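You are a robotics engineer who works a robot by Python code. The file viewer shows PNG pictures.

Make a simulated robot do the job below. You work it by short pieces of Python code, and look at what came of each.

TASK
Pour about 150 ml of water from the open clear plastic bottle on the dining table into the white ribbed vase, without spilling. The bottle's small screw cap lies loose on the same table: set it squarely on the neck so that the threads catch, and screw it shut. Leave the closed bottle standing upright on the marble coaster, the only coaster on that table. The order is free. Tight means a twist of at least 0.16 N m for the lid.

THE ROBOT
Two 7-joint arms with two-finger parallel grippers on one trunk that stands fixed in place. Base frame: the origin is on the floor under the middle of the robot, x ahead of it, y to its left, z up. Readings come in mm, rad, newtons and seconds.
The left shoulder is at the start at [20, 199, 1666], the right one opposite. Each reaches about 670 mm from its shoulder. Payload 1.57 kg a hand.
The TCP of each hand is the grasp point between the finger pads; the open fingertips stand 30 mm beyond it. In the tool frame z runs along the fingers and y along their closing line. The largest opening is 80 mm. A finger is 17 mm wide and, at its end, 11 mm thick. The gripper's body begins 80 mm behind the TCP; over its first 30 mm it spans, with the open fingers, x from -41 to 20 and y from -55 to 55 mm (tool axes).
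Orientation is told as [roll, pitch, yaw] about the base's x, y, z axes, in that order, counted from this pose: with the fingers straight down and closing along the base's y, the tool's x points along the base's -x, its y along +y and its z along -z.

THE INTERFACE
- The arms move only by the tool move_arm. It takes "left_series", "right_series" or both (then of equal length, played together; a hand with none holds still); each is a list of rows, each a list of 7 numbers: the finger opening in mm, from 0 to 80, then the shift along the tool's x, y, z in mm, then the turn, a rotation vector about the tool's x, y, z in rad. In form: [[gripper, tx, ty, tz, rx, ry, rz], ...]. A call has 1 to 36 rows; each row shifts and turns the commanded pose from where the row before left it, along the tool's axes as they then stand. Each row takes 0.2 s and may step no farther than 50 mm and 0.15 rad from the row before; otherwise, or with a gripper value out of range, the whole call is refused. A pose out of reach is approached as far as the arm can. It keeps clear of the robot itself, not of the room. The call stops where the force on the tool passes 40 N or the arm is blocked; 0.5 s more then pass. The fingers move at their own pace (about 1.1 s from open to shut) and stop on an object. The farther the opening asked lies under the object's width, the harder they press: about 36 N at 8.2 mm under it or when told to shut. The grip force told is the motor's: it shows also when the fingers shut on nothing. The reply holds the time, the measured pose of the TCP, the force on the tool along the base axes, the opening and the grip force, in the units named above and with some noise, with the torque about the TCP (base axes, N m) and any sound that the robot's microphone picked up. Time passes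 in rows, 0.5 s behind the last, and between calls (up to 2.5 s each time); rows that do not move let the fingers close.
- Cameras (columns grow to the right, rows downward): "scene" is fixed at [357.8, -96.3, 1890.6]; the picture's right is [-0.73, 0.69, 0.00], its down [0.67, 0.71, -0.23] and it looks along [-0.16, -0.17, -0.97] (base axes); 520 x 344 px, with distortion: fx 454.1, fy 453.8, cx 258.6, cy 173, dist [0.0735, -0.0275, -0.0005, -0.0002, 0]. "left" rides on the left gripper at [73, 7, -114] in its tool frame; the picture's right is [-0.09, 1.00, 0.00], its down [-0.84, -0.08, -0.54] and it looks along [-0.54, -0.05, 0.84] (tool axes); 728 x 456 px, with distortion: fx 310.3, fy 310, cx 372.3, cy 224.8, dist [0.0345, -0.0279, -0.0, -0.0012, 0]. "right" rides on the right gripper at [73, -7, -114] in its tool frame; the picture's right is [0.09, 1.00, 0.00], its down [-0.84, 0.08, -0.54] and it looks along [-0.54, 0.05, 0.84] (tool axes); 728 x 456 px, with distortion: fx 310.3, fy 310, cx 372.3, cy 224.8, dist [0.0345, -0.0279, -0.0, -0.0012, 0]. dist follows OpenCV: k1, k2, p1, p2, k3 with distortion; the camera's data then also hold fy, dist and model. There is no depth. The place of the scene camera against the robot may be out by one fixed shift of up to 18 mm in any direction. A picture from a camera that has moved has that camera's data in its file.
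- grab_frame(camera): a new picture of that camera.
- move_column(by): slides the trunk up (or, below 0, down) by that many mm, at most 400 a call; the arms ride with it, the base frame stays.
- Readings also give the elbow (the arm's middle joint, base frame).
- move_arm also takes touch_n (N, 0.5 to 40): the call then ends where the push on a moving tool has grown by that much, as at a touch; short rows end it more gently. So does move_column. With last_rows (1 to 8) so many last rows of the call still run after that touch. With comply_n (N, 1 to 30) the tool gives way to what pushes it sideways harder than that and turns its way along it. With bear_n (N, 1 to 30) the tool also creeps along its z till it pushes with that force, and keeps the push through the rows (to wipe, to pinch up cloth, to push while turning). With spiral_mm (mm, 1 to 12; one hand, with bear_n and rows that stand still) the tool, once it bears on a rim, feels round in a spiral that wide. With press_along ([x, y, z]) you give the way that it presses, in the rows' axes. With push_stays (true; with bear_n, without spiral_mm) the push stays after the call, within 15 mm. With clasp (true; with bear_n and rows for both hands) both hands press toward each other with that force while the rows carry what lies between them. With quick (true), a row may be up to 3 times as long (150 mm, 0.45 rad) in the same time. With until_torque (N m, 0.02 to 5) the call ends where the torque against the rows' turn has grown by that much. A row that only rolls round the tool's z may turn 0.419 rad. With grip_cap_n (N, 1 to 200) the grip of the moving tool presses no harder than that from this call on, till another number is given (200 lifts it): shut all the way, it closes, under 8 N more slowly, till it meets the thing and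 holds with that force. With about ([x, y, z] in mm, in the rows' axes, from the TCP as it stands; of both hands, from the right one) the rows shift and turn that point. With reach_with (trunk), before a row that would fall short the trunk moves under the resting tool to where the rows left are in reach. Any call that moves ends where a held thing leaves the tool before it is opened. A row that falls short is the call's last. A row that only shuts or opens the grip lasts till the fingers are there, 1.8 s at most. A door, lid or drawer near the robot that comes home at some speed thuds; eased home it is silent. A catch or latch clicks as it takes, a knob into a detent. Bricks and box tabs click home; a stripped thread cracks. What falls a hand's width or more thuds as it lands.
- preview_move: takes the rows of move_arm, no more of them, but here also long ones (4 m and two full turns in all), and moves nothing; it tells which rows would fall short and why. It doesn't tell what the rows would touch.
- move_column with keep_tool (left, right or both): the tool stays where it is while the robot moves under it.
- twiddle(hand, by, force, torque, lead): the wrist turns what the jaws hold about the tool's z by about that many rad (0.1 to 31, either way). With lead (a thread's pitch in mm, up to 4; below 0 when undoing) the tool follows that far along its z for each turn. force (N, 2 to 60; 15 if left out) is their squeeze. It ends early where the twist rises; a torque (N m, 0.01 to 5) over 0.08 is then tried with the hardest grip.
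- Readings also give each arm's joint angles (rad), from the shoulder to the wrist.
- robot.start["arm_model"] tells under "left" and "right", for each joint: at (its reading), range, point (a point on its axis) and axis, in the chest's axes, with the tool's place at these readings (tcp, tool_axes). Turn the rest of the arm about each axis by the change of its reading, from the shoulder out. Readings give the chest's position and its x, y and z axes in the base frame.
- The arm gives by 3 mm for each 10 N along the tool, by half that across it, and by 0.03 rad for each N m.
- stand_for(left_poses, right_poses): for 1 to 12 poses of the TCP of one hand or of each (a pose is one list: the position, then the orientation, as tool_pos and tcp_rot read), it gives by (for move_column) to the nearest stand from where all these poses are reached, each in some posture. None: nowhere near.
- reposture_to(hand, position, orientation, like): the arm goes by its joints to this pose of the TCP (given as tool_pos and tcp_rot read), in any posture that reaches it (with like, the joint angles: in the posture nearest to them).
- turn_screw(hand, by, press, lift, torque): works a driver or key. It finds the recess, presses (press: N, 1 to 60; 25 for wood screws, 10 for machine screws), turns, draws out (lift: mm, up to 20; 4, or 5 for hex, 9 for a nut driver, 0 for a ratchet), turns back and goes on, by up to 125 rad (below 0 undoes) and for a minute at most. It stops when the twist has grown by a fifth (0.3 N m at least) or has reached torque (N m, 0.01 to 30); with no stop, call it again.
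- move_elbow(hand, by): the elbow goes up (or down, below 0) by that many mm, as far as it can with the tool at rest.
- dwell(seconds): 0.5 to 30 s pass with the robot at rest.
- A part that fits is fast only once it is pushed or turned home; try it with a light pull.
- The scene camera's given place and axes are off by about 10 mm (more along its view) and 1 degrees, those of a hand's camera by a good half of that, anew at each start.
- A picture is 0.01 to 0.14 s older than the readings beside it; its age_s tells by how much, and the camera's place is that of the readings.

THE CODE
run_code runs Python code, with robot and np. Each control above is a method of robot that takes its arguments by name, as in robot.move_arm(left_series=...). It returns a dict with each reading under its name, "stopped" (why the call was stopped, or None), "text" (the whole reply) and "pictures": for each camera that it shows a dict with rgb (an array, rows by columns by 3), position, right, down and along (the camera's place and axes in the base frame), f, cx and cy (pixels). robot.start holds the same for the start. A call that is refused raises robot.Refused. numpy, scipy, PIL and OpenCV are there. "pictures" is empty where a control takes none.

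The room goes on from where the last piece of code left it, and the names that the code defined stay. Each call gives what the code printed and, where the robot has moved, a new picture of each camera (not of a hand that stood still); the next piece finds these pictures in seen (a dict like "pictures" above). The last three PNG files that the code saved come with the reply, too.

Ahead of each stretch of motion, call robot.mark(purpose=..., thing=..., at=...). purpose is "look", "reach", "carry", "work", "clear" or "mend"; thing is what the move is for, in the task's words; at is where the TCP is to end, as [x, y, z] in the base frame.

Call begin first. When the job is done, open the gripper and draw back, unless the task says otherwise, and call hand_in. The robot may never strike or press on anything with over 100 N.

Request:
begin()

```text
The code runs in /workdir/runs/start0.
t: 0.0
left_tool_pos: [239.1, -30.0, 1388.8]
left_tcp_rot: [0.0, -0.001, 0.001]
left_wrist_force: [0.0, -0.3, -0.1]
left_wrist_torque: [-0.03, -0.02, 0.0]
left_width: 79.9
left_grip_force: 0.0
left_joint angles: [0.867, 0.005, -1.197, 1.819, 0.904, -2.011, 1.52]
left_elbow: [207.8, 179.0, 1515.1]
right_tool_pos: [246.3, -311.8, 1357.0]
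right_tcp_rot: [-0.001, 0.001, 0.001]
right_wrist_force: [-0.9, -0.4, -0.2]
right_wrist_torque: [0.02, 0.02, 0.0]
right_width: 80.0
right_grip_force: 0.0
right_joint angles: [0.154, 1.286, -0.429, 2.119, 1.189, -1.497, 0.644]
right_elbow: [56.1, -425.1, 1591.9]
trunk travel left (down, up): [-1041.0, 199.0]
chest position: [1.0, -1.3, 1666.7]
chest axes: [[1.0, 0.0004, 0.0], [-0.0004, 1.0, 0.0], [0.0, 0.0, 1.0]]
at 0 s; pictures: scene, right, left
```

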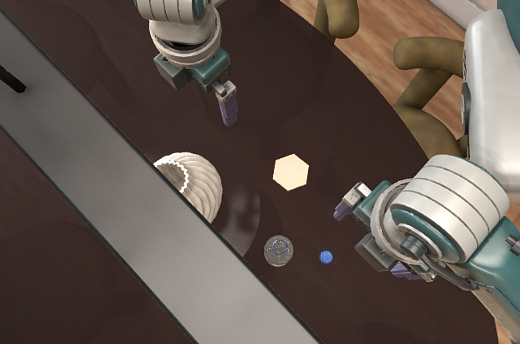

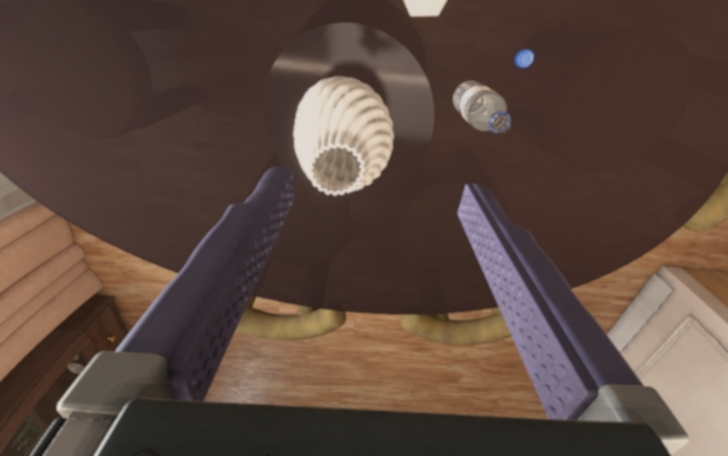

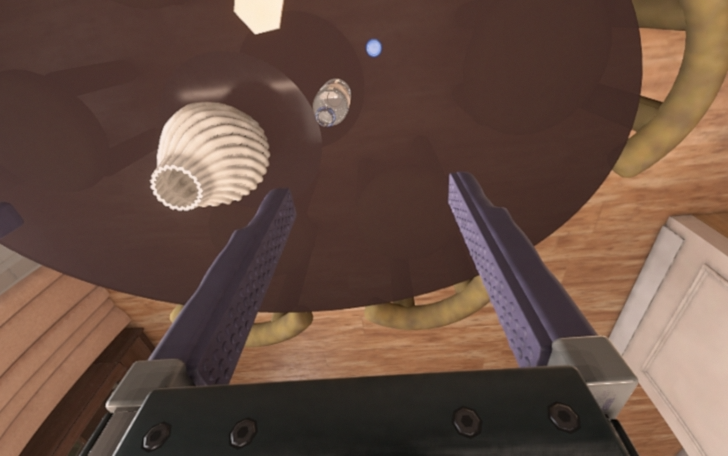

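```python
import cv2, json
from PIL import Image
S=robot.start
print(S.keys())
for k,p in S['pictures'].items():
    print(k,{a:b for a,b in p.items() if a!='rgb'})
print(json.dumps(S['arm_model'],default=str))
for k,p in S['pictures'].items():
    im=Image.fromarray(p['rgb']); im.resize((im.width*2,im.height*2),Image.LANCZOS).save(f's_{k}.png')
print(S['text'])
```

```text
dict_keys(['stopped', 'text', 't', 'left_tool_pos', 'left_tcp_rot', 'left_wrist_force', 'left_wrist_torque', 'left_width', 'left_grip_force', 'left_joint angles', 'left_elbow', 'right_tool_pos', 'right_tcp_rot', 'right_wrist_force', 'right_wrist_torque', 'right_width', 'right_grip_force', 'right_joint angles', 'right_elbow', 'trunk travel left (down, up)', 'chest position', 'chest axes', 'pictures', 'arm_model'])
scene {'position': array([ 357.8,  -96.3, 1890.6]), 'right': array([-0.7253,  0.6884,  0.    ]), 'down': array([ 0.6694,  0.7053, -0.2332]), 'along': array([-0.1605, -0.1691, -0.9724]), 'f': 454.1, 'cx': 258.6, 'cy': 173.0, 'fy': 453.8, 'dist': array([ 0.0735, -0.0275, -0.0005, -0.0002,  0.    ]), 'model': 'radial', 'age_s': 0.052}
right {'position': array([ 171.7, -320. , 1470.7]), 'right': array([-9.510e-02,  9.954e-01, -6.000e-04]), 'down': array([0.8372, 0.0803, 0.5409]), 'along': array([ 0.5385,  0.051 , -0.841 ]), 'f': 310.3, 'cx': 372.3, 'cy': 224.8, 'fy': 310.0, 'dist': array([ 0.0345, -0.0279, -0.    , -0.0012,  0.    ]), 'model': 'radial', 'age_s': 0.033}
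left {'position': array([ 167.4,  -22.6, 1501.5]), 'right': array([0.0918, 0.9958, 0.001 ]), 'down': array([ 0.8377, -0.0778,  0.5407]), 'along': array([ 0.5385, -0.0488, -0.8412]), 'f': 310.3, 'cx': 372.3, 'cy': 224.8, 'fy': 310.0, 'dist': array([ 0.0345, -0.0279, -0.    , -0.0012,  0.    ]), 'model': 'radial', 'age_s': 0.045}
{"left": {"at": [0.86673, 0.00524, -1.19712, 1.81863, 0.90391, -2.0101, 1.52036], "range": [[-1.15192, 2.96706], [-0.40143, 2.56563], [-2.56563, 2.56563], [0.03491, 2.51327], [-2.86234, 2.86234], [-2.00713, 2.00713], [-3.00197, 3.00197]], "point": [[20.0, 137.8, 0.0], [20.0, 198.9, 0.0], [74.7, 199.3, -46.4], [208.6, 175.8, -147.6], [232.8, 106.1, -132.2], [239.6, -29.6, -68.3], [239.6, -29.6, -123.3]], "axis": [[0.0, -1.0, 0.0], [0.6473, 0.0, 0.7623], [-0.7623, -0.0053, 0.6473], [-0.6011, -0.3651, -0.7109], [-0.0457, 0.9038, -0.4254], [-0.9987, -0.0504, 0.0003], [0.0003, 0.0002, 1.0]], "slides": [false, false, false, false, false, false, false], "tcp": [239.6, -29.7, -278.3], "tool_axes": [[-1.0, 0.0001, 0.0003], [0.0001, 1.0, -0.0002], [-0.0003, -0.0002, -1.0]]}, "right": {"at": [0.15411, 1.28543, -0.42987, 2.11848, 1.18944, -1.49819, 0.64315], "range": [[-1.15192, 2.96706], [-0.40143, 2.56563], [-2.56563, 2.56563], [0.03491, 2.51327], [-2.86234, 2.86234], [-2.00713, 2.00713], [-3.00197, 3.00197]], "point": [[20.0, -137.8, 0.0], [20.0, -198.9, 0.0], [23.1, -267.8, -20.0], [55.5, -425.4, -73.2], [125.8, -402.9, -88.1], [245.5, -312.8, -99.1], [245.5, -312.9, -154.1]], "axis": [[0.0, -1.0, 0.0], [-0.9881, 0.0, -0.1535], [0.0432, -0.9596, -0.2781], [0.2778, -0.2559, 0.9259], [0.7968, 0.5998, -0.0734], [0.6014, -0.7989, 0.0008], [-0.0002, -0.0011, -1.0]], "slides": [false, false, false, false, false, false, false], "tcp": [245.4, -313.1, -309.1], "tool_axes":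 [[-1.0, -0.0021, 0.0002], [-0.0021, 1.0, -0.0011], [-0.0002, -0.0011, -1.0]]}}
t: 0.0
left_tool_pos: [239.1, -30.0, 1388.8]
left_tcp_rot: [0.0, -0.001, 0.001]
left_wrist_force: [0.0, -0.3, -0.1]
left_wrist_torque: [-0.03, -0.02, 0.0]
left_width: 79.9
left_grip_force: 0.0
left_joint angles: [0.867, 0.005, -1.197, 1.819, 0.904, -2.011, 1.52]
left_elbow: [207.8, 179.0, 1515.1]
right_tool_pos: [246.3, -311.8, 1357.0]
right_tcp_rot: [-0.001, 0.001, 0.001]
right_wrist_force: [-0.9, -0.4, -0.2]
right_wrist_torque: [0.02, 0.02, 0.0]
right_width: 80.0
right_grip_force: 0.0
right_joint angles: [0.154, 1.286, -0.429, 2.119, 1.189, -1.497, 0.644]
right_elbow: [56.1, -425.1, 1591.9]
trunk travel left (down, up): [-1041.0, 199.0]
chest position: [1.0, -1.3, 1666.7]
chest axes: [[1.0, 0.0004, 0.0], [-0.0004, 1.0, 0.0], [0.0, 0.0, 1.0]]
at 0 s; pictures: s_scene.png, s_right.png, s_left.png
```

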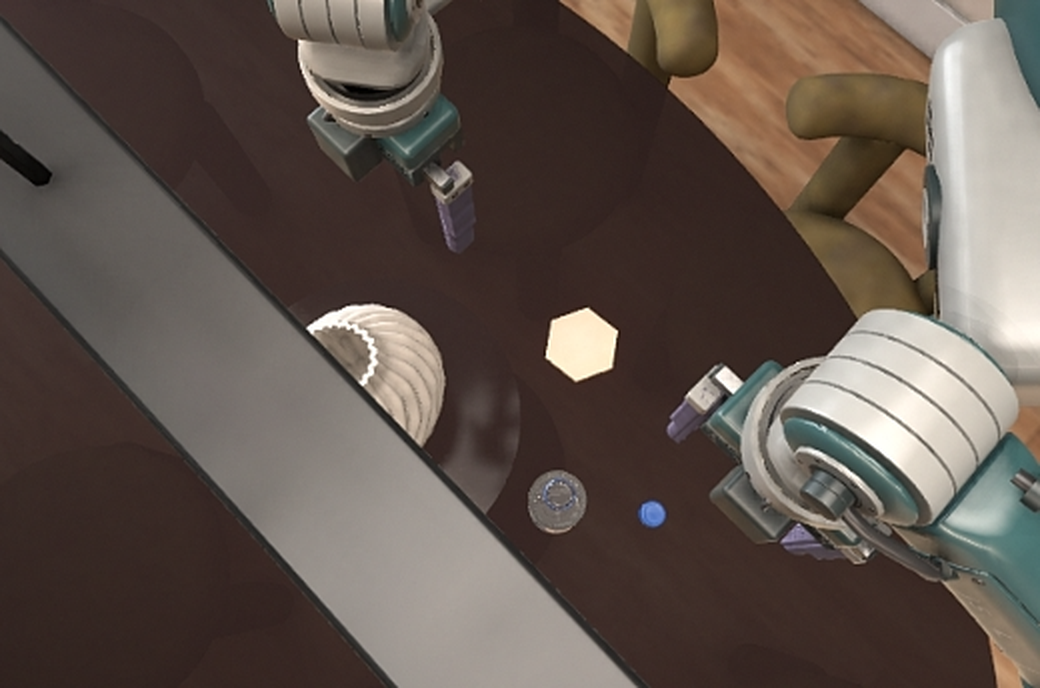

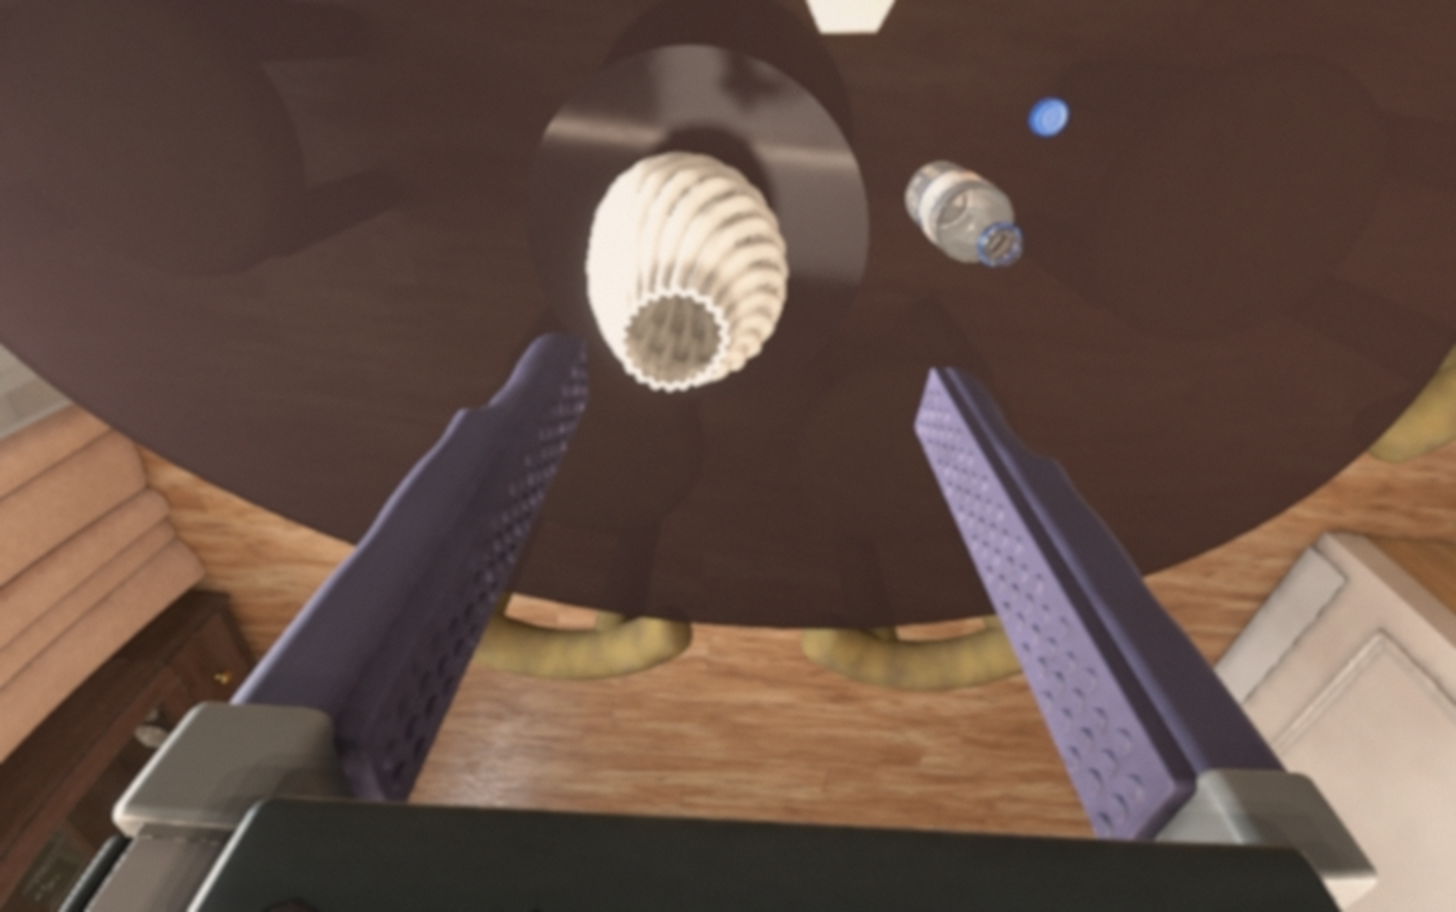

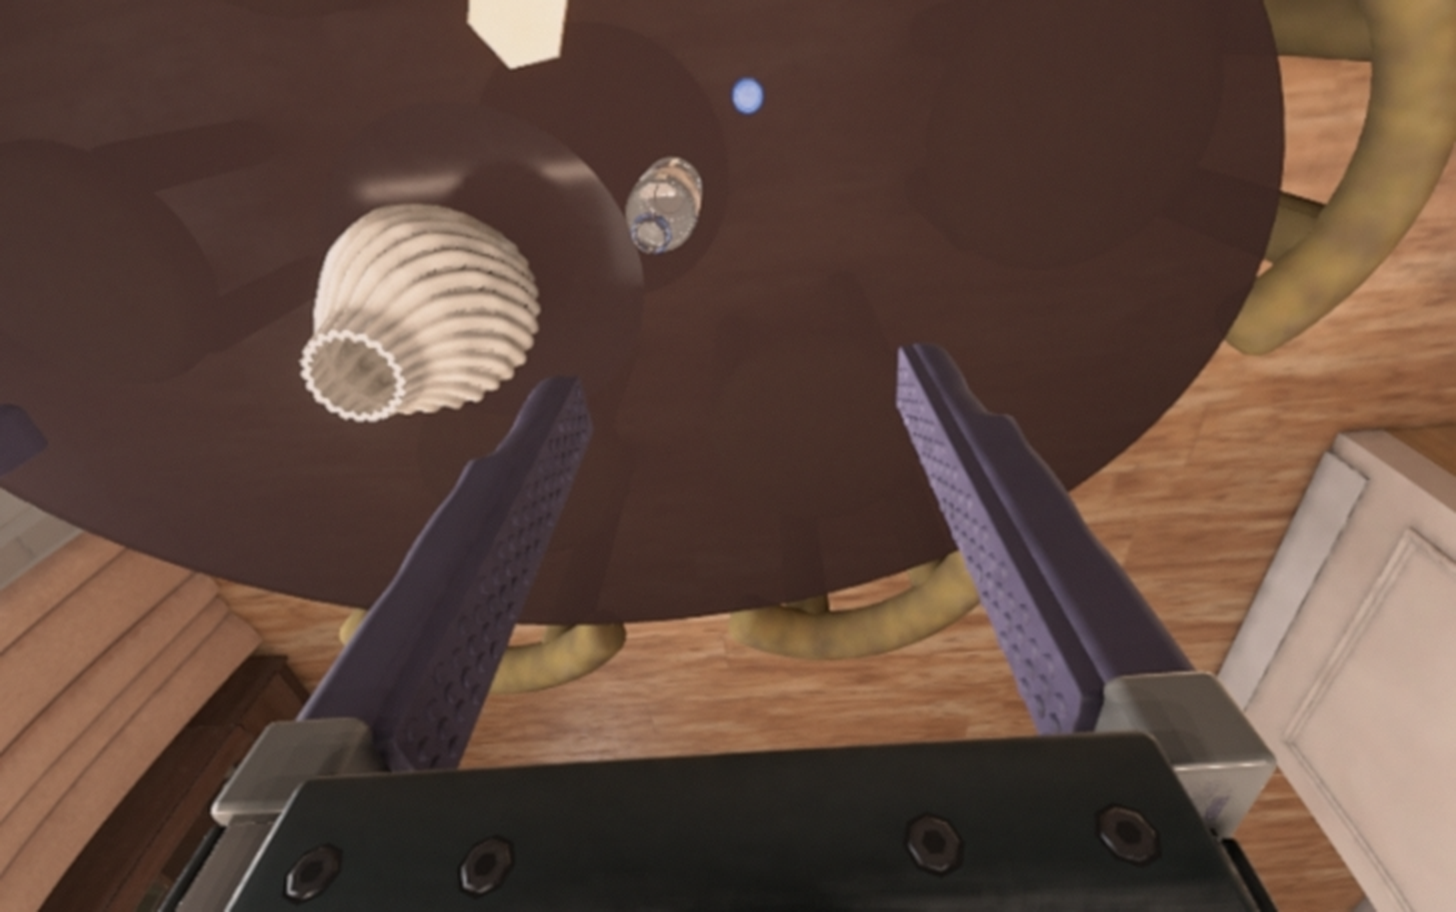

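```python
from scipy.spatial.transform import Rotation as Rot
def K(p): return np.array([[p['f'],0,p['cx']],[0,p.get('fy',p['f']),p['cy']],[0,0,1.]])
def ray(p,u,v):
    n=cv2.undistortPoints(np.array([[[u,v]]],float),K(p),np.array(p['dist'],float))[0,0]
    d=n[0]*np.array(p['right'])+n[1]*np.array(p['down'])+np.array(p['along'])
    return np.array(p['position'],float),d/np.linalg.norm(d)
def proj(p,X):
    X=np.atleast_2d(np.array(X,float))-np.array(p['position'])
    c=np.stack([X@p['right'],X@p['down'],X@p['along']],1)
    uv,_=cv2.projectPoints(c,np.zeros(3),np.zeros(3),K(p),np.array(p['dist'],float))
    return uv[:,0,:]
def tri(obs):
    A=np.zeros((3,3));b=np.zeros(3);R=[]
    for p,u,v in obs:
        o,d=ray(p,u,v);M=np.eye(3)-np.outer(d,d);A+=M;b+=M@o;R.append((o,M))
    X=np.linalg.solve(A,b)
    return X,[round(float(np.linalg.norm(M@(X-o))),1) for o,M in R]
def onz(p,u,v,z):
    o,d=ray(p,u,v);return o+d*(z-o[2])/d[2]
def crop(p,u0,v0,u1,v1,s,name=None,grid=10):
    im=Image.fromarray(p['rgb']).crop((u0,v0,u1,v1)).resize(((u1-u0)*s,(v1-v0)*s),Image.BICUBIC)
    a=np.array(im)
    if grid:
        for u in range((u0//grid+1)*grid,u1,grid):
            x=int((u-u0+0.5)*s);cv2.line(a,(x,0),(x,8),(0,255,0),1);cv2.putText(a,str(u),(x-12,20),0,0.35,(0,255,0),1)
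        for v in range((v0//grid+1)*grid,v1,grid):
            y=int((v-v0+0.5)*s);cv2.line(a,(0,y),(8,y),(0,255,0),1);cv2.putText(a,str(v),(10,y+4),0,0.35,(0,255,0),1)
    if name: Image.fromarray(a).save(name)
    return a
P0=S['pictures']
crop(P0['scene'],140,140,350,280,6,'c1.png')
crop(P0['right'],280,0,550,200,5,'c2.png')
crop(P0['left'],140,0,400,220,5,'c3.png')
```

```text
at 0 s; pictures: c1.png, c2.png, c3.png
```

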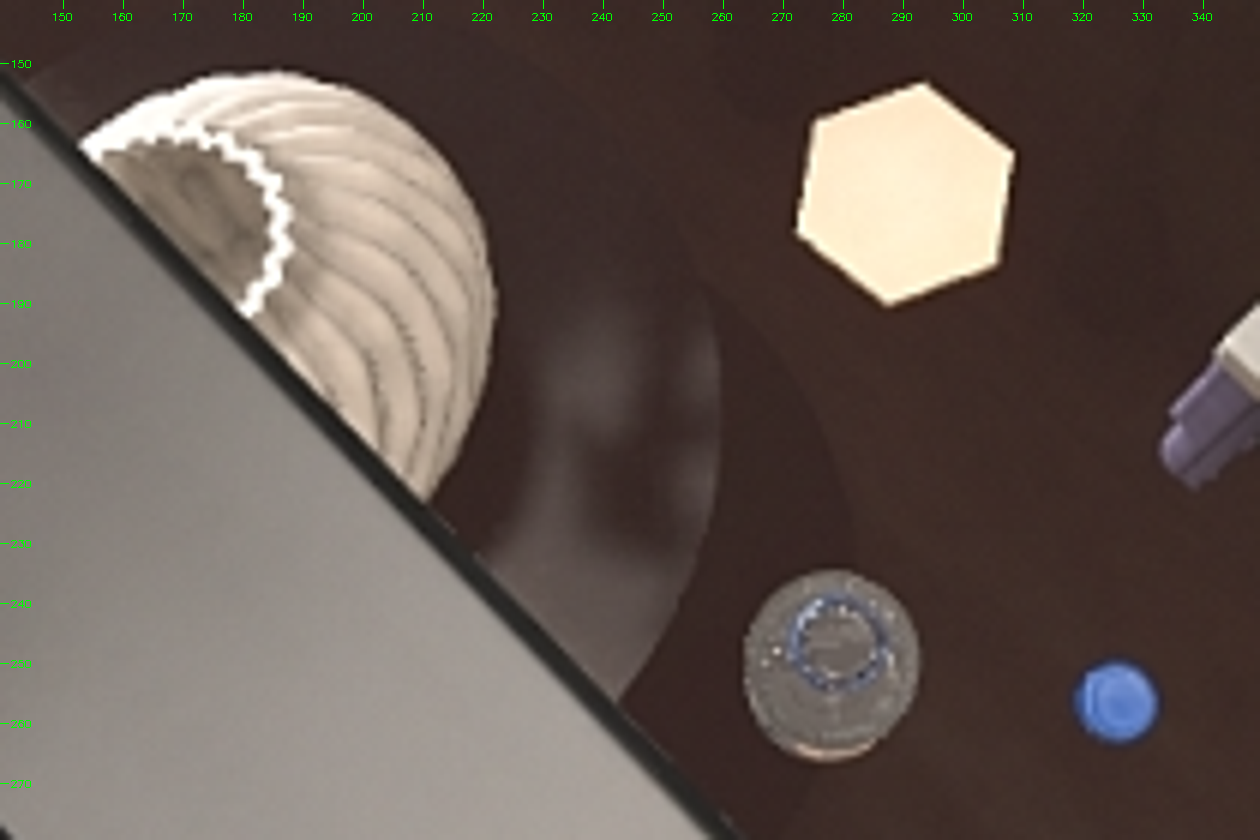

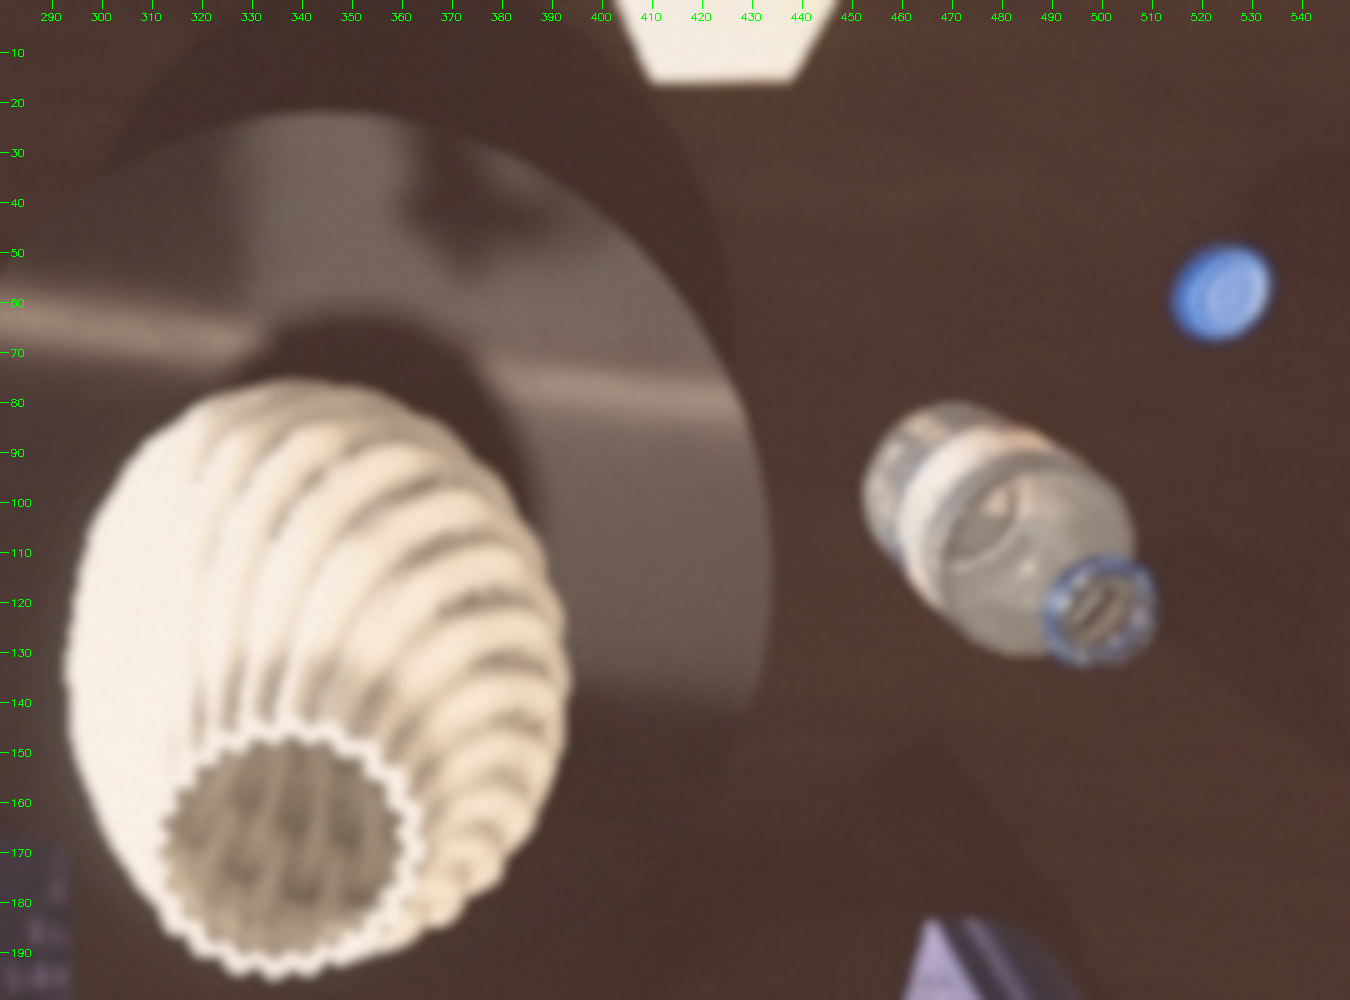

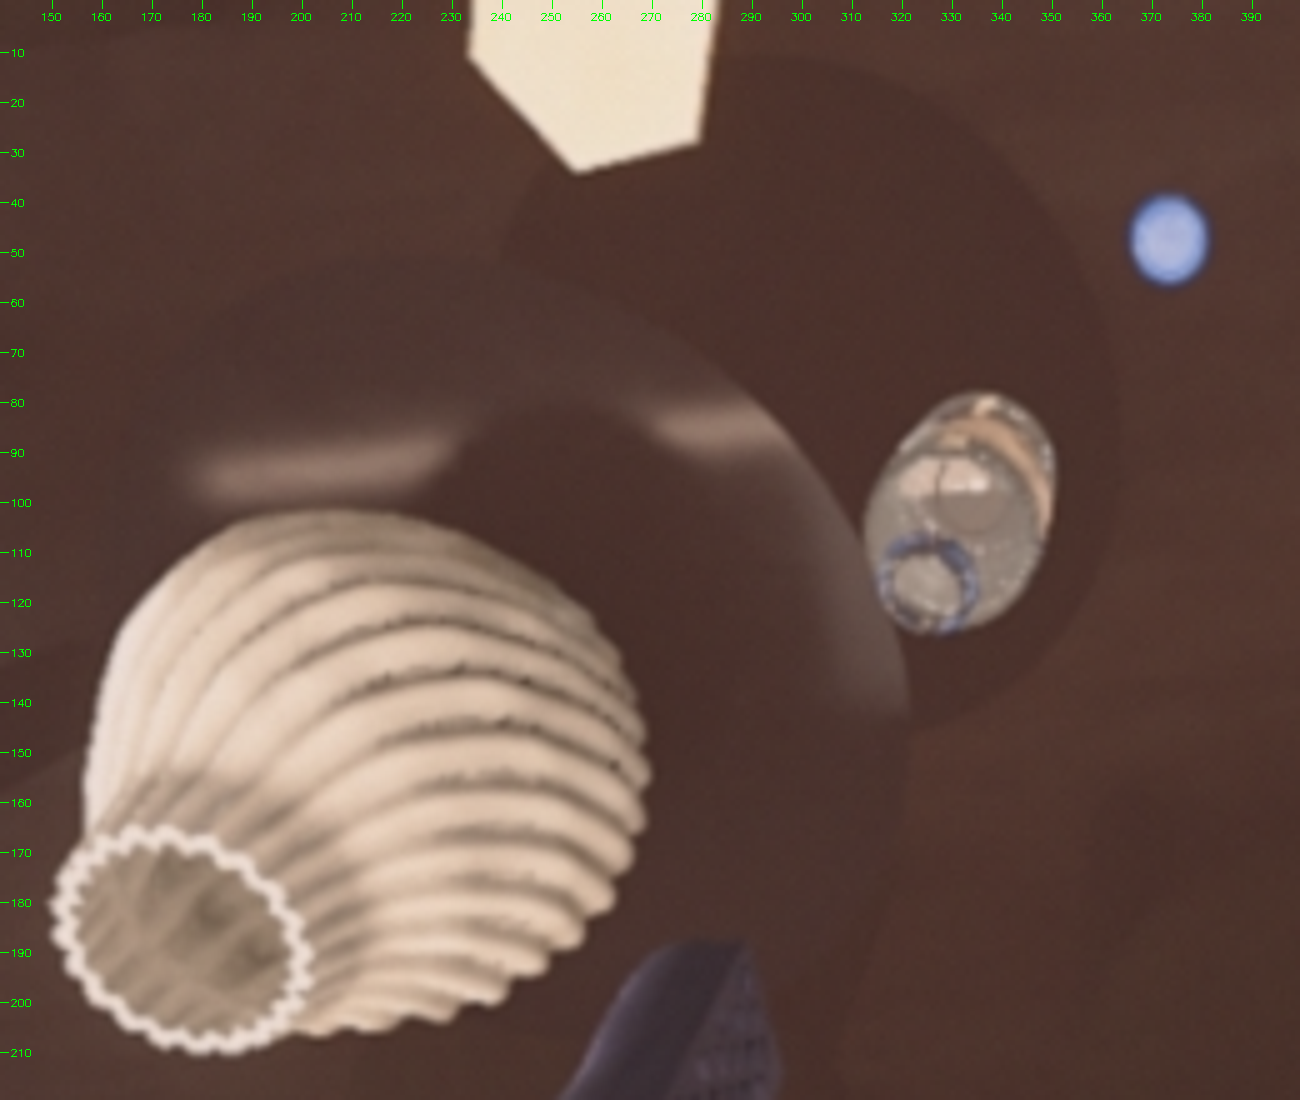

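```python
sc,rc,lc=P0['scene'],P0['right'],P0['left']
np.set_printoptions(precision=1,suppress=True)
T={'cap':[(sc,325.7,256.3),(rc,524.5,58),(lc,373.5,47.3)],
'mouth':[(sc,279.3,246.3),(rc,500.3,122),(lc,324.5,117)],
'vase':[(sc,168.5,179),(rc,337,169.5),(lc,176,187.5)],
'coasterA':[(sc,272.4,178.3),(rc,410,16.3),(lc,255,34)],
'coasterB':[(sc,288,190.5),(rc,438.3,16),(lc,279.5,28)],
}
for k,o in T.items():
    print(k,tri(o),tri(o[1:]))
```

```text
cap (array([202.3, -26.5, 797.2]), [3.9, 3.3, 5.3]) (array([202.9, -23. , 790. ]), [3.6, 3.6])
mouth (array([ 281.6, -113.8,  984. ]), [4.2, 3.2, 5.1]) (array([ 283. , -111. ,  979.4]), [3.4, 3.4])
vase (array([ 352.8, -352.2, 1051. ]), [2.3, 2.7, 4.0]) (array([ 356.1, -354.7, 1045.9]), [2.8, 2.8])
coasterA (array([ 159.1, -253.2,  782.6]), [2.1, 5.1, 5.0]) (array([ 159. , -252.2,  781.9]), [4.9, 4.9])
coasterB (array([ 153.7, -202.7,  787.2]), [3.0, 4.8, 5.3]) (array([ 153.7, -201.3,  784.8]), [4.8, 4.8])
at 0 s; pictures: none, as the robot has not moved
```

```python
z=778
E=[onz(sc,u/2,v/2,z) for u,v in [(560,0),(660,72),(740,148),(790,210),(850,300),(945,560),(985,620),(997,680)]]
print(np.array(E))
E2=[onz(lc,u/2,v/2,z) for u,v in [(1265,0),(1284,130),(1260,280),(1170,420),(1070,490),(850,590),(620,622),(350,605),(200,572),(70,525)]]
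print(np.array(E2))
def circ(P):
    P=np.array(P)[:,:2];A=np.c_[2*P,np.ones(len(P))];s=np.linalg.lstsq(A,(P**2).sum(1),rcond=None)[0]
    return s[:2],np.sqrt(s[2]+s[0]**2+s[1]**2)
print(circ(E+E2))
print('coaster',np.array([onz(sc,u,v,785) for u,v in [(293.5,153),(308.7,165),(306,183.5),(288,190.5),(272.4,178.3),(275.3,160)]]), onz(sc,290.6,171.7,785))
print('vase rim R',circ([onz(rc,u,v,1048) for u,v in [(311,170),(337,145),(363,168),(335,194),(320,152),(356,186)]]))
print('vase rim L',circ([onz(lc,u,v,1048) for u,v in [(151,182),(170,166),(192,174),(201,192),(184,209),(160,200)]]))
print('disc',circ([onz(rc,u,v,790) for u,v in [(345,22),(300,34),(400,45),(428,80),(434,115),(430,140)]]))
print('cap d',np.linalg.norm(onz(sc,318.7,256.3,790)-onz(sc,332.7,256.3,790)),np.linalg.norm(onz(lc,365.7,47.3,790)-onz(lc,381.3,47.3,790)))
print('body d',np.linalg.norm(onz(sc,263.5,250,920)-onz(sc,292.7,250,920)))
print('neck d',np.linalg.norm(onz(sc,271.3,246.3,970)-onz(sc,287.3,246.3,970)))
print('lamp',onz(sc,152,163,1600),onz(sc,100,240,1600))
```

```text
[[-204.4 -603.3  778. ]
 [-226.5 -432.7  778. ]
 [-223.9 -282.3  778. ]
 [-207.2 -177.9  778. ]
 [-171.9  -43.6  778. ]
 [ -12.   243.2  778. ]
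 [   7.   316.8  778. ]
 [  48.1  366.8  778. ]]
[[  171.6   473.7   778. ]
 [  289.1   530.3   778. ]
 [  451.    559.    778. ]
 [  636.3   505.6   778. ]
 [  742.7   395.4   778. ]
 [  915.6    80.5   778. ]
 [  954.2  -304.3   778. ]
 [  871.1  -731.5   778. ]
 [  778.8  -932.7   778. ]
 [  671.  -1079.3   778. ]]
(array([ 438.5, -242.6]), np.float64(710.1020340874799))
coaster [[  75.5 -265.5  785. ]
 [  69.8 -216.9  785. ]
 [ 108.3 -187.9  785. ]
 [ 153.2 -206.   785. ]
 [ 159.7 -255.   785. ]
 [ 121.6 -284.   785. ]] [ 114.9 -235.8  785. ]
vase rim R (array([ 354.2, -354.1]), np.float64(37.362350233200736))
vase rim L (array([ 359.6, -353.8]), np.float64(38.59340311424271))
disc (array([ 358.1, -355.4]), np.float64(184.12926042011034))
cap d 33.2105923701819 30.898569432085136
body d 61.53482368904421
neck d 32.04662302739147
lamp [ 356.1 -200.1 1600. ] [ 412.2 -184.1 1600. ]
at 0 s; pictures: none, as the robot has not moved
```

```python
from scipy.optimize import least_squares
AM=S['arm_model']
R0=np.diag([-1.,1,-1])
def rpy2R(r): return Rot.from_euler('xyz',r).as_matrix()@R0
def R2rpy(R):
    import warnings
    with warnings.catch_warnings():
        warnings.simplefilter('ignore')
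        return Rot.from_matrix(R@R0).as_euler('xyz')
def fk(h,q,chest=np.zeros(3),pts=False):
    m=AM[h];R=np.eye(3);t=np.zeros(3);P=[]
    for i in range(7):
        a=np.array(m['axis'][i]);a=a/np.linalg.norm(a);p=np.array(m['point'][i])
        P.append(R@p+t+chest)
        Ri=Rot.from_rotvec(a*(q[i]-m['at'][i])).as_matrix()
        t=t+R@(p-Ri@p);R=R@Ri
    pos=R@np.array(m['tcp'])+t+chest;Rt=R@np.array(m['tool_axes']).T
    return (pos,Rt,np.array(P)) if pts else (pos,Rt)
def ik(h,pos,R,cz,q0,w=0.02,qref=None):
    rg=np.array(AM[h]['range']);ch=np.array([1,-1.3,cz]);q0=np.clip(q0,rg[:,0]+1e-3,rg[:,1]-1e-3)
    qr=q0 if qref is None else qref
    def f(q):
        p,Rt=fk(h,q,ch)
        return np.r_[(p-pos)/100,Rot.from_matrix(Rt@R.T).as_rotvec()*2,w*(q-qr)]
    s=least_squares(f,q0,bounds=(rg[:,0],rg[:,1]))
    p,Rt=fk(h,s.x,ch)
    return s.x,np.linalg.norm(p-pos),np.linalg.norm(Rot.from_matrix(Rt@R.T).as_rotvec())
def side(az,up=1,roll=0,pitch=0):
    az=np.radians(az);z=np.array([np.cos(az),np.sin(az),0]);x=np.array([0,0,up*1.]);y=np.cross(z,x)
    R=np.c_[x,y,z]
    R=Rot.from_rotvec(np.array([-np.sin(az),np.cos(az),0])*np.radians(pitch)).as_matrix()@R
    return Rot.from_rotvec(z*np.radians(roll)).as_matrix()@R
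def down(yaw): return rpy2R([0,0,np.radians(yaw)])
np.set_printoptions(precision=2,suppress=True,linewidth=160)
for h in ['left','right']:
    p,R,P=fk(h,np.zeros(7),pts=True);print(h,p,'\n',R,'\n',P)
rng=np.random.default_rng(0)
def allik(h,pos,R,cz,n=12):
    rg=np.array(AM[h]['range']);out=[]
    for i in range(n):
        q,e,a=ik(h,np.array(pos,float),R,cz,rng.uniform(rg[:,0],rg[:,1])*0.7,w=0.01,qref=rg.mean(1)*0.6)
        if e<2 and a<0.02 and not any(np.abs(q-o).max()<0.3 for o in out): out.append(q)
    return out
for up in (1,-1):
    print('up',up)
    for nm,pos,R in [('grasp',[282,-112,890],side(30,up)),('pour',[305,-266,1090],side(30,up,90)),('coaster',[115,-236,897],side(45,up))]:
        print(nm,np.array(allik('right',pos,R,1300,6)))
```

```text
left [  20.1   198.84 -669.98] 
 [[-1. -0.  0.]
 [-0.  1.  0.]
 [-0.  0. -1.]] 
 [[  20.    137.8     0.  ]
 [  20.    198.9     0.  ]
 [  20.04  198.92  -71.73]
 [  46.24  198.9  -239.17]
 [  20.    198.95 -309.83]
 [  20.04  198.89 -459.98]
 [  20.03  198.91 -514.98]]
right [  19.97 -198.97 -670.06] 
 [[-1.  0.  0.]
 [ 0.  1.  0.]
 [-0.  0. -1.]] 
 [[  20.   -137.8     0.  ]
 [  20.   -198.9     0.  ]
 [  19.99 -198.88  -71.81]
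 [  46.2  -198.95 -239.24]
 [  20.02 -198.93 -309.84]
 [  20.05 -198.92 -460.06]
 [  20.03 -198.95 -515.06]]
up 1
grasp [[-0.35  0.04  0.02  1.12 -0.67  0.94 -2.66]
 [-0.12  0.49 -0.94  1.12  0.61  0.92  2.95]]
pour [[-0.24  1.59 -0.89  2.02  1.22  1.   -1.78]
 [-0.33  0.01  0.8   2.02  1.74 -1.25 -2.92]]
coaster [[-0.54  0.44  0.04  0.76 -0.54  1.62 -2.7 ]
 [-0.35  0.12  1.    0.76  1.65 -1.96  0.65]]
up -1
grasp [[-0.29  0.3  -0.46  1.12  0.01  0.84  0.13]
 [-0.19 -0.34  0.75  1.12  1.68 -1.33 -2.42]]
pour [[-0.99  1.13  0.2   2.02  0.65  0.59  1.77]
 [ 2.84  1.55  2.32  2.02  1.22  1.    1.36]
 [-0.44  0.12  0.7   2.02  1.85 -1.09  0.19]
 [-1.04  1.22  0.18  2.02 -2.34 -0.66 -1.49]]
coaster [[-0.    0.78 -1.9   0.77 -2.13 -1.76  3.  ]
 [-0.34  0.11  1.04  0.77  1.61 -1.98 -2.49]
 [-0.5   0.61 -0.43  0.77 -0.09  1.56  0.26]]
at 0 s; pictures: none, as the robot has not moved
```

```python
crop(sc,330,0,520,344,4,'c1.png',grid=20)
for z in (1500,1400,1300,1200,1100):
    print(z,onz(sc,466,105,z),onz(sc,470,30,z),onz(sc,468,150,z),onz(sc,505,188,z))
for h in ('left','right'):
    p,R,P=fk(h,S[h+'_joint angles'],np.array(S['chest position']),pts=True);print(h,p,S[h+'_tool_pos'],proj(sc,P[[3,5,6]]))
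```

```text
1500 [ 113.94  -81.04 1500.  ] [  54.86 -127.82 1500.  ] [ 144.87  -52.07 1500.  ] [ 148.49   -8.34 1500.  ]
1400 [  51.5   -77.14 1400.  ] [ -22.7  -135.88 1400.  ] [  90.36  -40.75 1400.  ] [  94.91   14.18 1400.  ]
1300 [ -10.93  -73.23 1300.  ] [-100.26 -143.95 1300.  ] [  35.85  -29.42 1300.  ] [  41.32   36.7  1300.  ]
1200 [ -73.36  -69.33 1200.  ] [-177.82 -152.02 1200.  ] [ -18.67  -18.1  1200.  ] [ -12.26   59.22 1200.  ]
1100 [-135.8   -65.42 1100.  ] [-255.38 -160.09 1100.  ] [ -73.18   -6.77 1100.  ] [ -65.85   81.74 1100.  ]
left [ 240.59  -30.94 1388.57] [239.1, -30.0, 1388.8] [[669.84 422.33]
 [463.88 229.28]
 [431.53 237.49]]
right [ 246.82 -314.43 1357.87] [246.3, -311.8, 1357.0] [[ 247.75 -267.82]
 [ 172.05  -18.05]
 [ 183.2    20.86]]
at 0 s; pictures: c1.png
```

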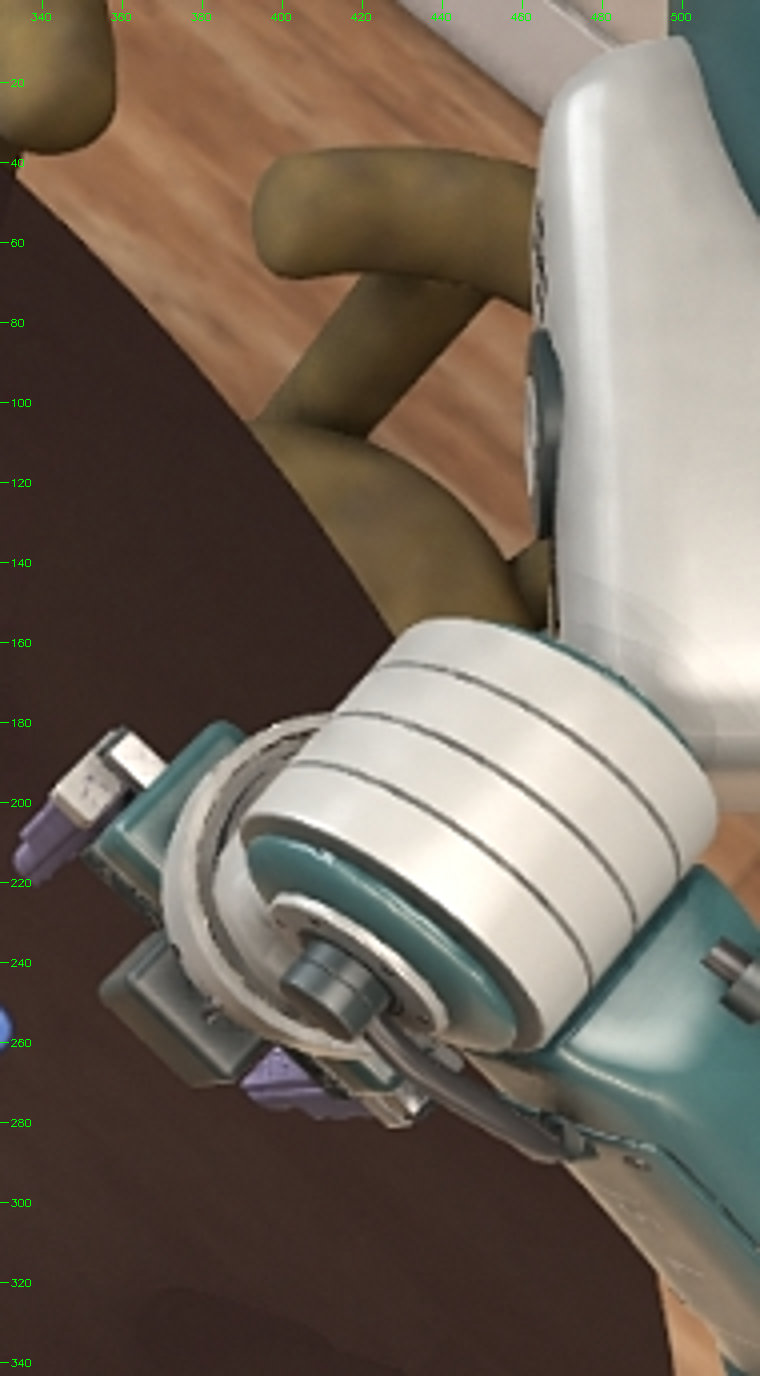

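```python
from scipy.spatial.transform import Slerp
from scipy.interpolate import CubicSpline, PchipInterpolator
last=S
def pose(h,r=None):
    r=r or last
    return np.array(r[h+'_tool_pos'],float),rpy2R(r[h+'_tcp_rot'])
def ease(n):
    t=np.arange(1,n+1)/n
    return t if n<4 else 0.25*t+0.75*(t*t*(3-2*t))
def path(p0,R0_,wps,n,smooth=True):
    Ps=np.array([p0]+[np.array(w[0],float) for w in wps]);Rs=Rot.from_matrix(np.array([R0_]+[w[1] for w in wps]))
    d=[max(np.linalg.norm(Ps[i+1]-Ps[i]),300*(Rs[i+1]*Rs[i].inv()).magnitude(),1e-3) for i in range(len(wps))]
    s=np.r_[0,np.cumsum(d)]/sum(d);s[-1]=1
    t=np.clip(ease(n) if smooth else np.arange(1,n+1)/n,0,1)
    return list(zip(PchipInterpolator(s,Ps)(t),Slerp(s,Rs)(t).as_matrix()))
def rows(p0,R0_,poses,g):
    out=[];p,R=p0,R0_
    gs=g if hasattr(g,'__len__') else [g]*len(poses)
    for (q,Q),gi in zip(poses,gs):
        out.append([float(gi)]+[float(x) for x in R.T@(q-p)]+[float(x) for x in Rot.from_matrix(R.T@Q).as_rotvec()]);p,R=q,Q
    return out
def mk(h,wps,n,g,smooth=True,start=None):
    p,R=start or pose(h);return rows(p,R,path(p,R,wps,n,smooth),g)
def mx(rw):
    a=np.array(rw);return np.linalg.norm(a[:,1:4],axis=1).max().round(1),np.linalg.norm(a[:,4:],axis=1).max().round(3)
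D=330
AZ,AL=30,15
Rg=side(AZ,-1,0,AL);print(Rg,R2rpy(Rg))
G=np.array([282,-112,895.])
pre=G-110*Rg[:,2]
print(pre)
rr=mk('right',[(pre+[0,0,D],Rg)],14,80)
rl=mk('left',[([205,40,1000+D],down(0))],14,80)
print(mx(rr),mx(rl))
print(robot.preview_move(left_series=rl,right_series=rr)['text'])
f=lambda p,R:[float(x) for x in p]+[float(x) for x in R2rpy(R)]
print(robot.stand_for(left_poses=[f([202,-25,808],down(0)),f([265,-105,1010],down(0))],right_poses=[f(G,Rg),f([305,-266,1090],side(30,-1,0,15)),f([115,-236,900],side(40,-1,0,15))])['text'])
```

```text
[[-0.22 -0.5   0.84]
 [-0.13  0.87  0.48]
 [-0.97  0.   -0.26]] [ 0.   -1.31  0.52]
[ 189.98 -165.13  923.47]
(np.float64(18.4), np.float64(0.136)) (np.float64(9.5), np.float64(0.0))
left hand would fall short: row 2, 3, 4, 5, 6, 7, 8, 9, 10, 11, 12, 13 (row 2: the arm would meet the robot's body; short by 5.0 mm and 0.0 rad; another posture of the arm reaches the last pose; with reach_with the robot looks for a place from which the rows are in reach)
by: -400.0
at 0 s; pictures: scene
```

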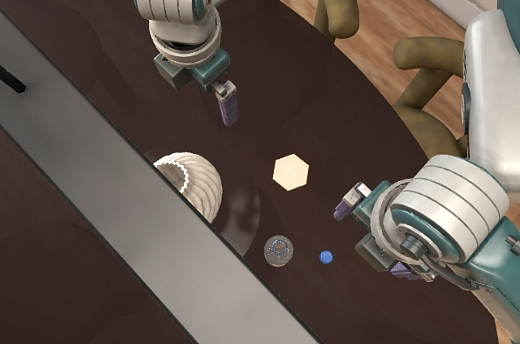

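```python
for nm,L,Rr in [('cap',[f([202,-25,808],down(0))],None),('cap y45',[f([202,-25,808],down(45))],None),('cap y-45',[f([202,-25,808],down(-45))],None),('capup',[f([202,-25,900],down(0))],None),('screw',[f([265,-105,1010],down(0))],None),
  ('G',None,[f(G,Rg)]),('pour0',None,[f([305,-266,1090],side(30,-1,0,15))]),('pour90',None,[f([305,-266,1090],Rot.from_rotvec(np.radians(90)*np.array([.866,.5,0])).as_matrix()@Rg)]),('coaster',None,[f([115,-236,900],side(40,-1,0,15))])]:
    kw={}
    if L: kw['left_poses']=L
    if Rr: kw['right_poses']=Rr
    print(nm,robot.stand_for(**kw)['text'])
for z in (1330,1280,1230,1180):
    p,R=pose('left')
    ps=path(p,R,[([250,60,z],down(0))],6,False)+[(np.array([x,60,z]),down(0)) for x in range(240,0,-10)]
    print(z,robot.preview_move(left_series=rows(p,R,ps,80))['text'])
```

```text
cap by: -400.0
cap y45 by: -400.0
cap y-45 by: -400.0
capup by: -400.0
screw by: -400.0
G by: -400.0
pour0 by: -300.0
pour90 by: -400.0
coaster by: -400.0
1330 left hand would fall short: row 18, 19, 20, 21, 22, 23, 24, 25, 26, 27, 28, 29, 30 (row 18: the arm would meet the robot's body; short by 4.0 mm and 0.0 rad; the last pose is in reach with the trunk moved by 50.0 mm; with reach_with the robot looks for a place from which the rows are in reach)
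1280 left hand would fall short: row 21, 22 (row 21: the arm would meet the robot's body; short by 10.0 mm and 0.0 rad; another posture of the arm reaches the last pose; with reach_with the robot looks for a place from which the rows are in reach)
1230 every row is in reach
1180 every row is in reach
at 0 s; pictures: scene
```

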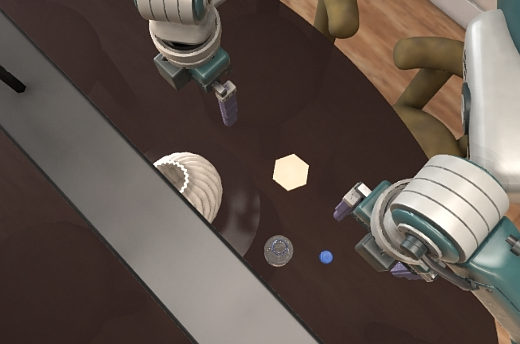

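```python
def tilt(R,th,az):
    a=np.radians(az);return Rot.from_rotvec(np.radians(th)*np.array([np.cos(a),np.sin(a),0])).as_matrix()@R
def chain(h,wps,g=80):
    p,R=pose(h);ps=[]
    a,A=p,R
    for q,Q,n in wps:
        seg=path(a,A,[(q,Q)],n,False);ps+=seg;a,A=seg[-1]
    return rows(p,R,ps,g)
for D in (330,360,400):
    u=np.array([0,0,D])
    rr=chain('right',[(pre+u,Rg,6),(G+u,Rg,2),(G+u+[0,0,100],Rg,2),(np.array([300,-255,1070])+u,tilt(Rg,60,30),5),(np.array([305,-266,1090])+u,tilt(Rg,100,30),3),(np.array([280,-130,960])+u,Rg,6),(np.array([275,-115,895])+u,Rg,2),(np.array([115,-236,930])+u,side(30,-1,0,15),4),(np.array([115,-236,900])+u,side(30,-1,0,15),1),(np.array([115,-236,900])+u-90*Rg[:,2],side(30,-1,0,15),2)])
    print(D,'R',robot.preview_move(right_series=rr)['text'])
    rl=chain('left',[(np.array([240,45,1000])+u,down(0),4),(np.array([202,-25,860])+u,down(0),4),(np.array([202,-25,806])+u,down(0),2),(np.array([225,-25,900])+u,down(0),2),(np.array([260,-40,1030])+u,down(0),3),(np.array([280,-115,1040])+u,down(0),3),(np.array([280,-115,1005])+u,down(0),1),(np.array([280,-115,1005])+u,down(-120),4),(np.array([280,-115,1005])+u,down(-220),4)])
    print(D,'L',robot.preview_move(left_series=rl)['text'])
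```

```text
330 R every row is in reach
330 L every row is in reach
360 R every row is in reach
360 L every row is in reach
400 R every row is in reach
400 L left hand would fall short: row 15, 16, 17, 18 (row 15: the arm would meet the robot's body; short by 40.0 mm and 0.0 rad; another posture of the arm reaches the last pose; with reach_with the robot looks for a place from which the rows are in reach)
at 0 s; pictures: scene
```

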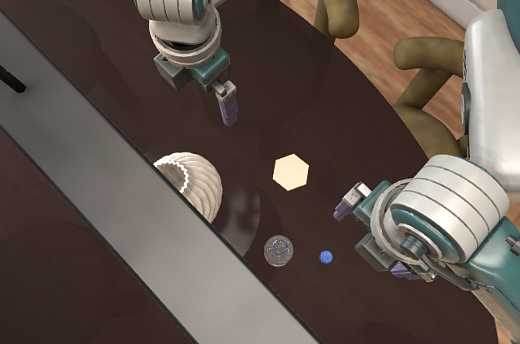

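```python
D=340
LOG=[]
def show(r,hs=('left','right')):
    print('t',r['t'],'stopped',r['stopped'])
    for h in hs:
        if h+'_tool_pos' in r: print(h,r[h+'_tool_pos'],r[h+'_tcp_rot'],'F',r[h+'_wrist_force'],'T',r[h+'_wrist_torque'],'w',r[h+'_width'],'g',r[h+'_grip_force'],'q',r[h+'_joint angles'])
def upd(r):
    global last
    last={**last,**r};LOG.append(r);return r
rr=mk('right',[(pre+[0,0,D],Rg)],13,80)
rl=mk('left',[([245,45,1000+D],down(0))],13,80)
print(mx(rr),mx(rl));pv=robot.preview_move(left_series=rl,right_series=rr)['text'];print(pv)
if 'every row' in pv:
    robot.mark(purpose='reach',thing='clear plastic bottle',at=[float(x) for x in pre])
    r=upd(robot.move_arm(left_series=rl,right_series=rr));print(r['text']);P1=r['pictures']
```

```text
(np.float64(19.3), np.float64(0.147)) (np.float64(9.5), np.float64(0.0))
every row is in reach
t: 3.0
left_tool_pos: [245.4, 46.0, 1338.8]
left_tcp_rot: [0.0, -0.001, 0.001]
left_wrist_force: [-0.1, -0.2, 0.8]
left_wrist_torque: [0.01, 0.01, 0.01]
left_width: 79.9
left_grip_force: 0.1
left_joint angles: [0.949, 0.384, -1.421, 1.977, 1.004, -1.7, 1.513]
left_elbow: [210.1, 266.2, 1535.1]
right_tool_pos: [188.4, -166.5, 1264.9]
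right_tcp_rot: [-0.014, -1.312, 0.54]
right_wrist_force: [0.1, -0.7, 0.4]
right_wrist_torque: [0.0, 0.0, -0.04]
right_width: 80.0
right_grip_force: 0.1
right_joint angles: [-0.48, 0.871, -0.897, 1.623, -2.239, -0.784, 2.662]
right_elbow: [-43.4, -370.3, 1509.1]
left joints allow a turn about the tool's z of: [4.712, -1.745]
right joints allow a turn about the tool's z of: [0.349, -6.109]
the left wrist leant on something, up to 8 N
trunk travel left (down, up): [-1041.0, 199.0]
chest position: [1.0, -1.3, 1666.8]
chest axes: [[1.0, 0.0, 0.0], [0.0, 1.0, 0.0001], [0.0, -0.0001, 1.0]]
at 3 s; pictures: scene, right, left
```

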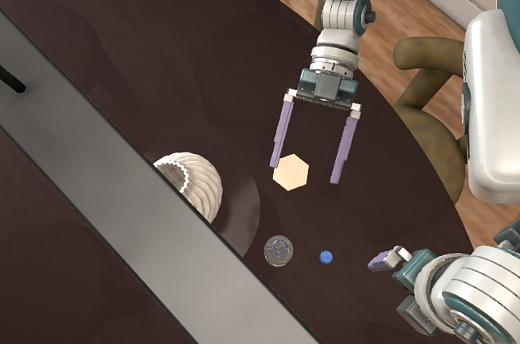

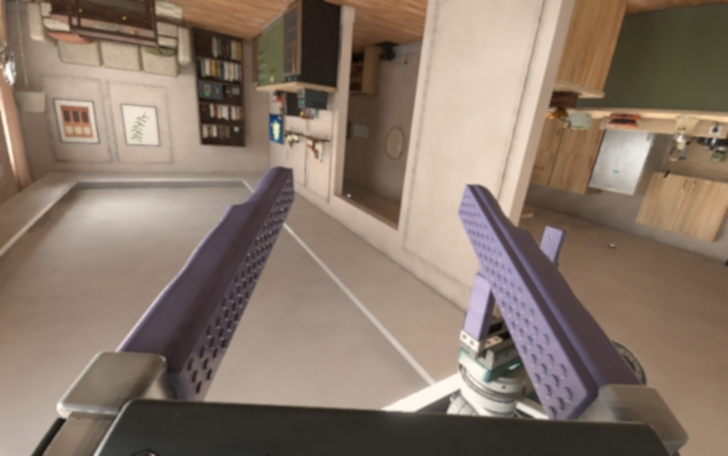

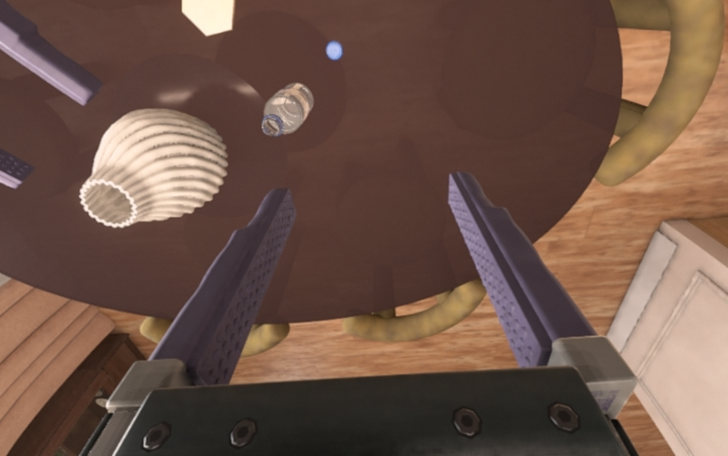

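```python
r1=P1['right']
crop(r1,340,200,700,456,3,'c1.png',grid=20)
for uv in [(390,408),(420,393),(455,378),(530,400)]:
    o,d=ray(r1,*uv);print(uv,o,d,[o+d*(x-o[0])/d[0] for x in (356,400)])
a=P0['scene']['rgb'].astype(float);b=P1['scene']['rgb'].astype(float)
Image.fromarray(np.clip(np.abs(a-b)*4,0,255).astype(np.uint8)).resize((1040,688)).save('c2.png')
q=np.array(last['right_joint angles']);q[4]+=np.pi;q[5]*=-1;q[6]-=np.pi
for nm,p_,R_ in [('pre',pre,Rg),('G',G,Rg),('lift',G+[0,0,100],Rg),('t30',[295,-215,1030],tilt(Rg,25,30)),('t60',[300,-255,1060],tilt(Rg,60,30)),('t95',[305,-266,1095],tilt(Rg,95,30)),('back',[280,-130,960],Rg),('G',G,Rg),('co',[115,-236,900],side(40,-1,0,15))]:
    q,e,a_=ik('right',np.array(p_,float),R_,1327,q);print(nm,q,round(e,1),fk('right',q,np.array([1,-1.3,1327]),True)[2][3])
```

```text
Traceback (most recent call last):
  File "code11", line 2, in <module>
    r1=P1['right']
       ~~^^^^^^^^^
KeyError: 'right'
at 3 s; pictures: none, as the robot has not moved
```

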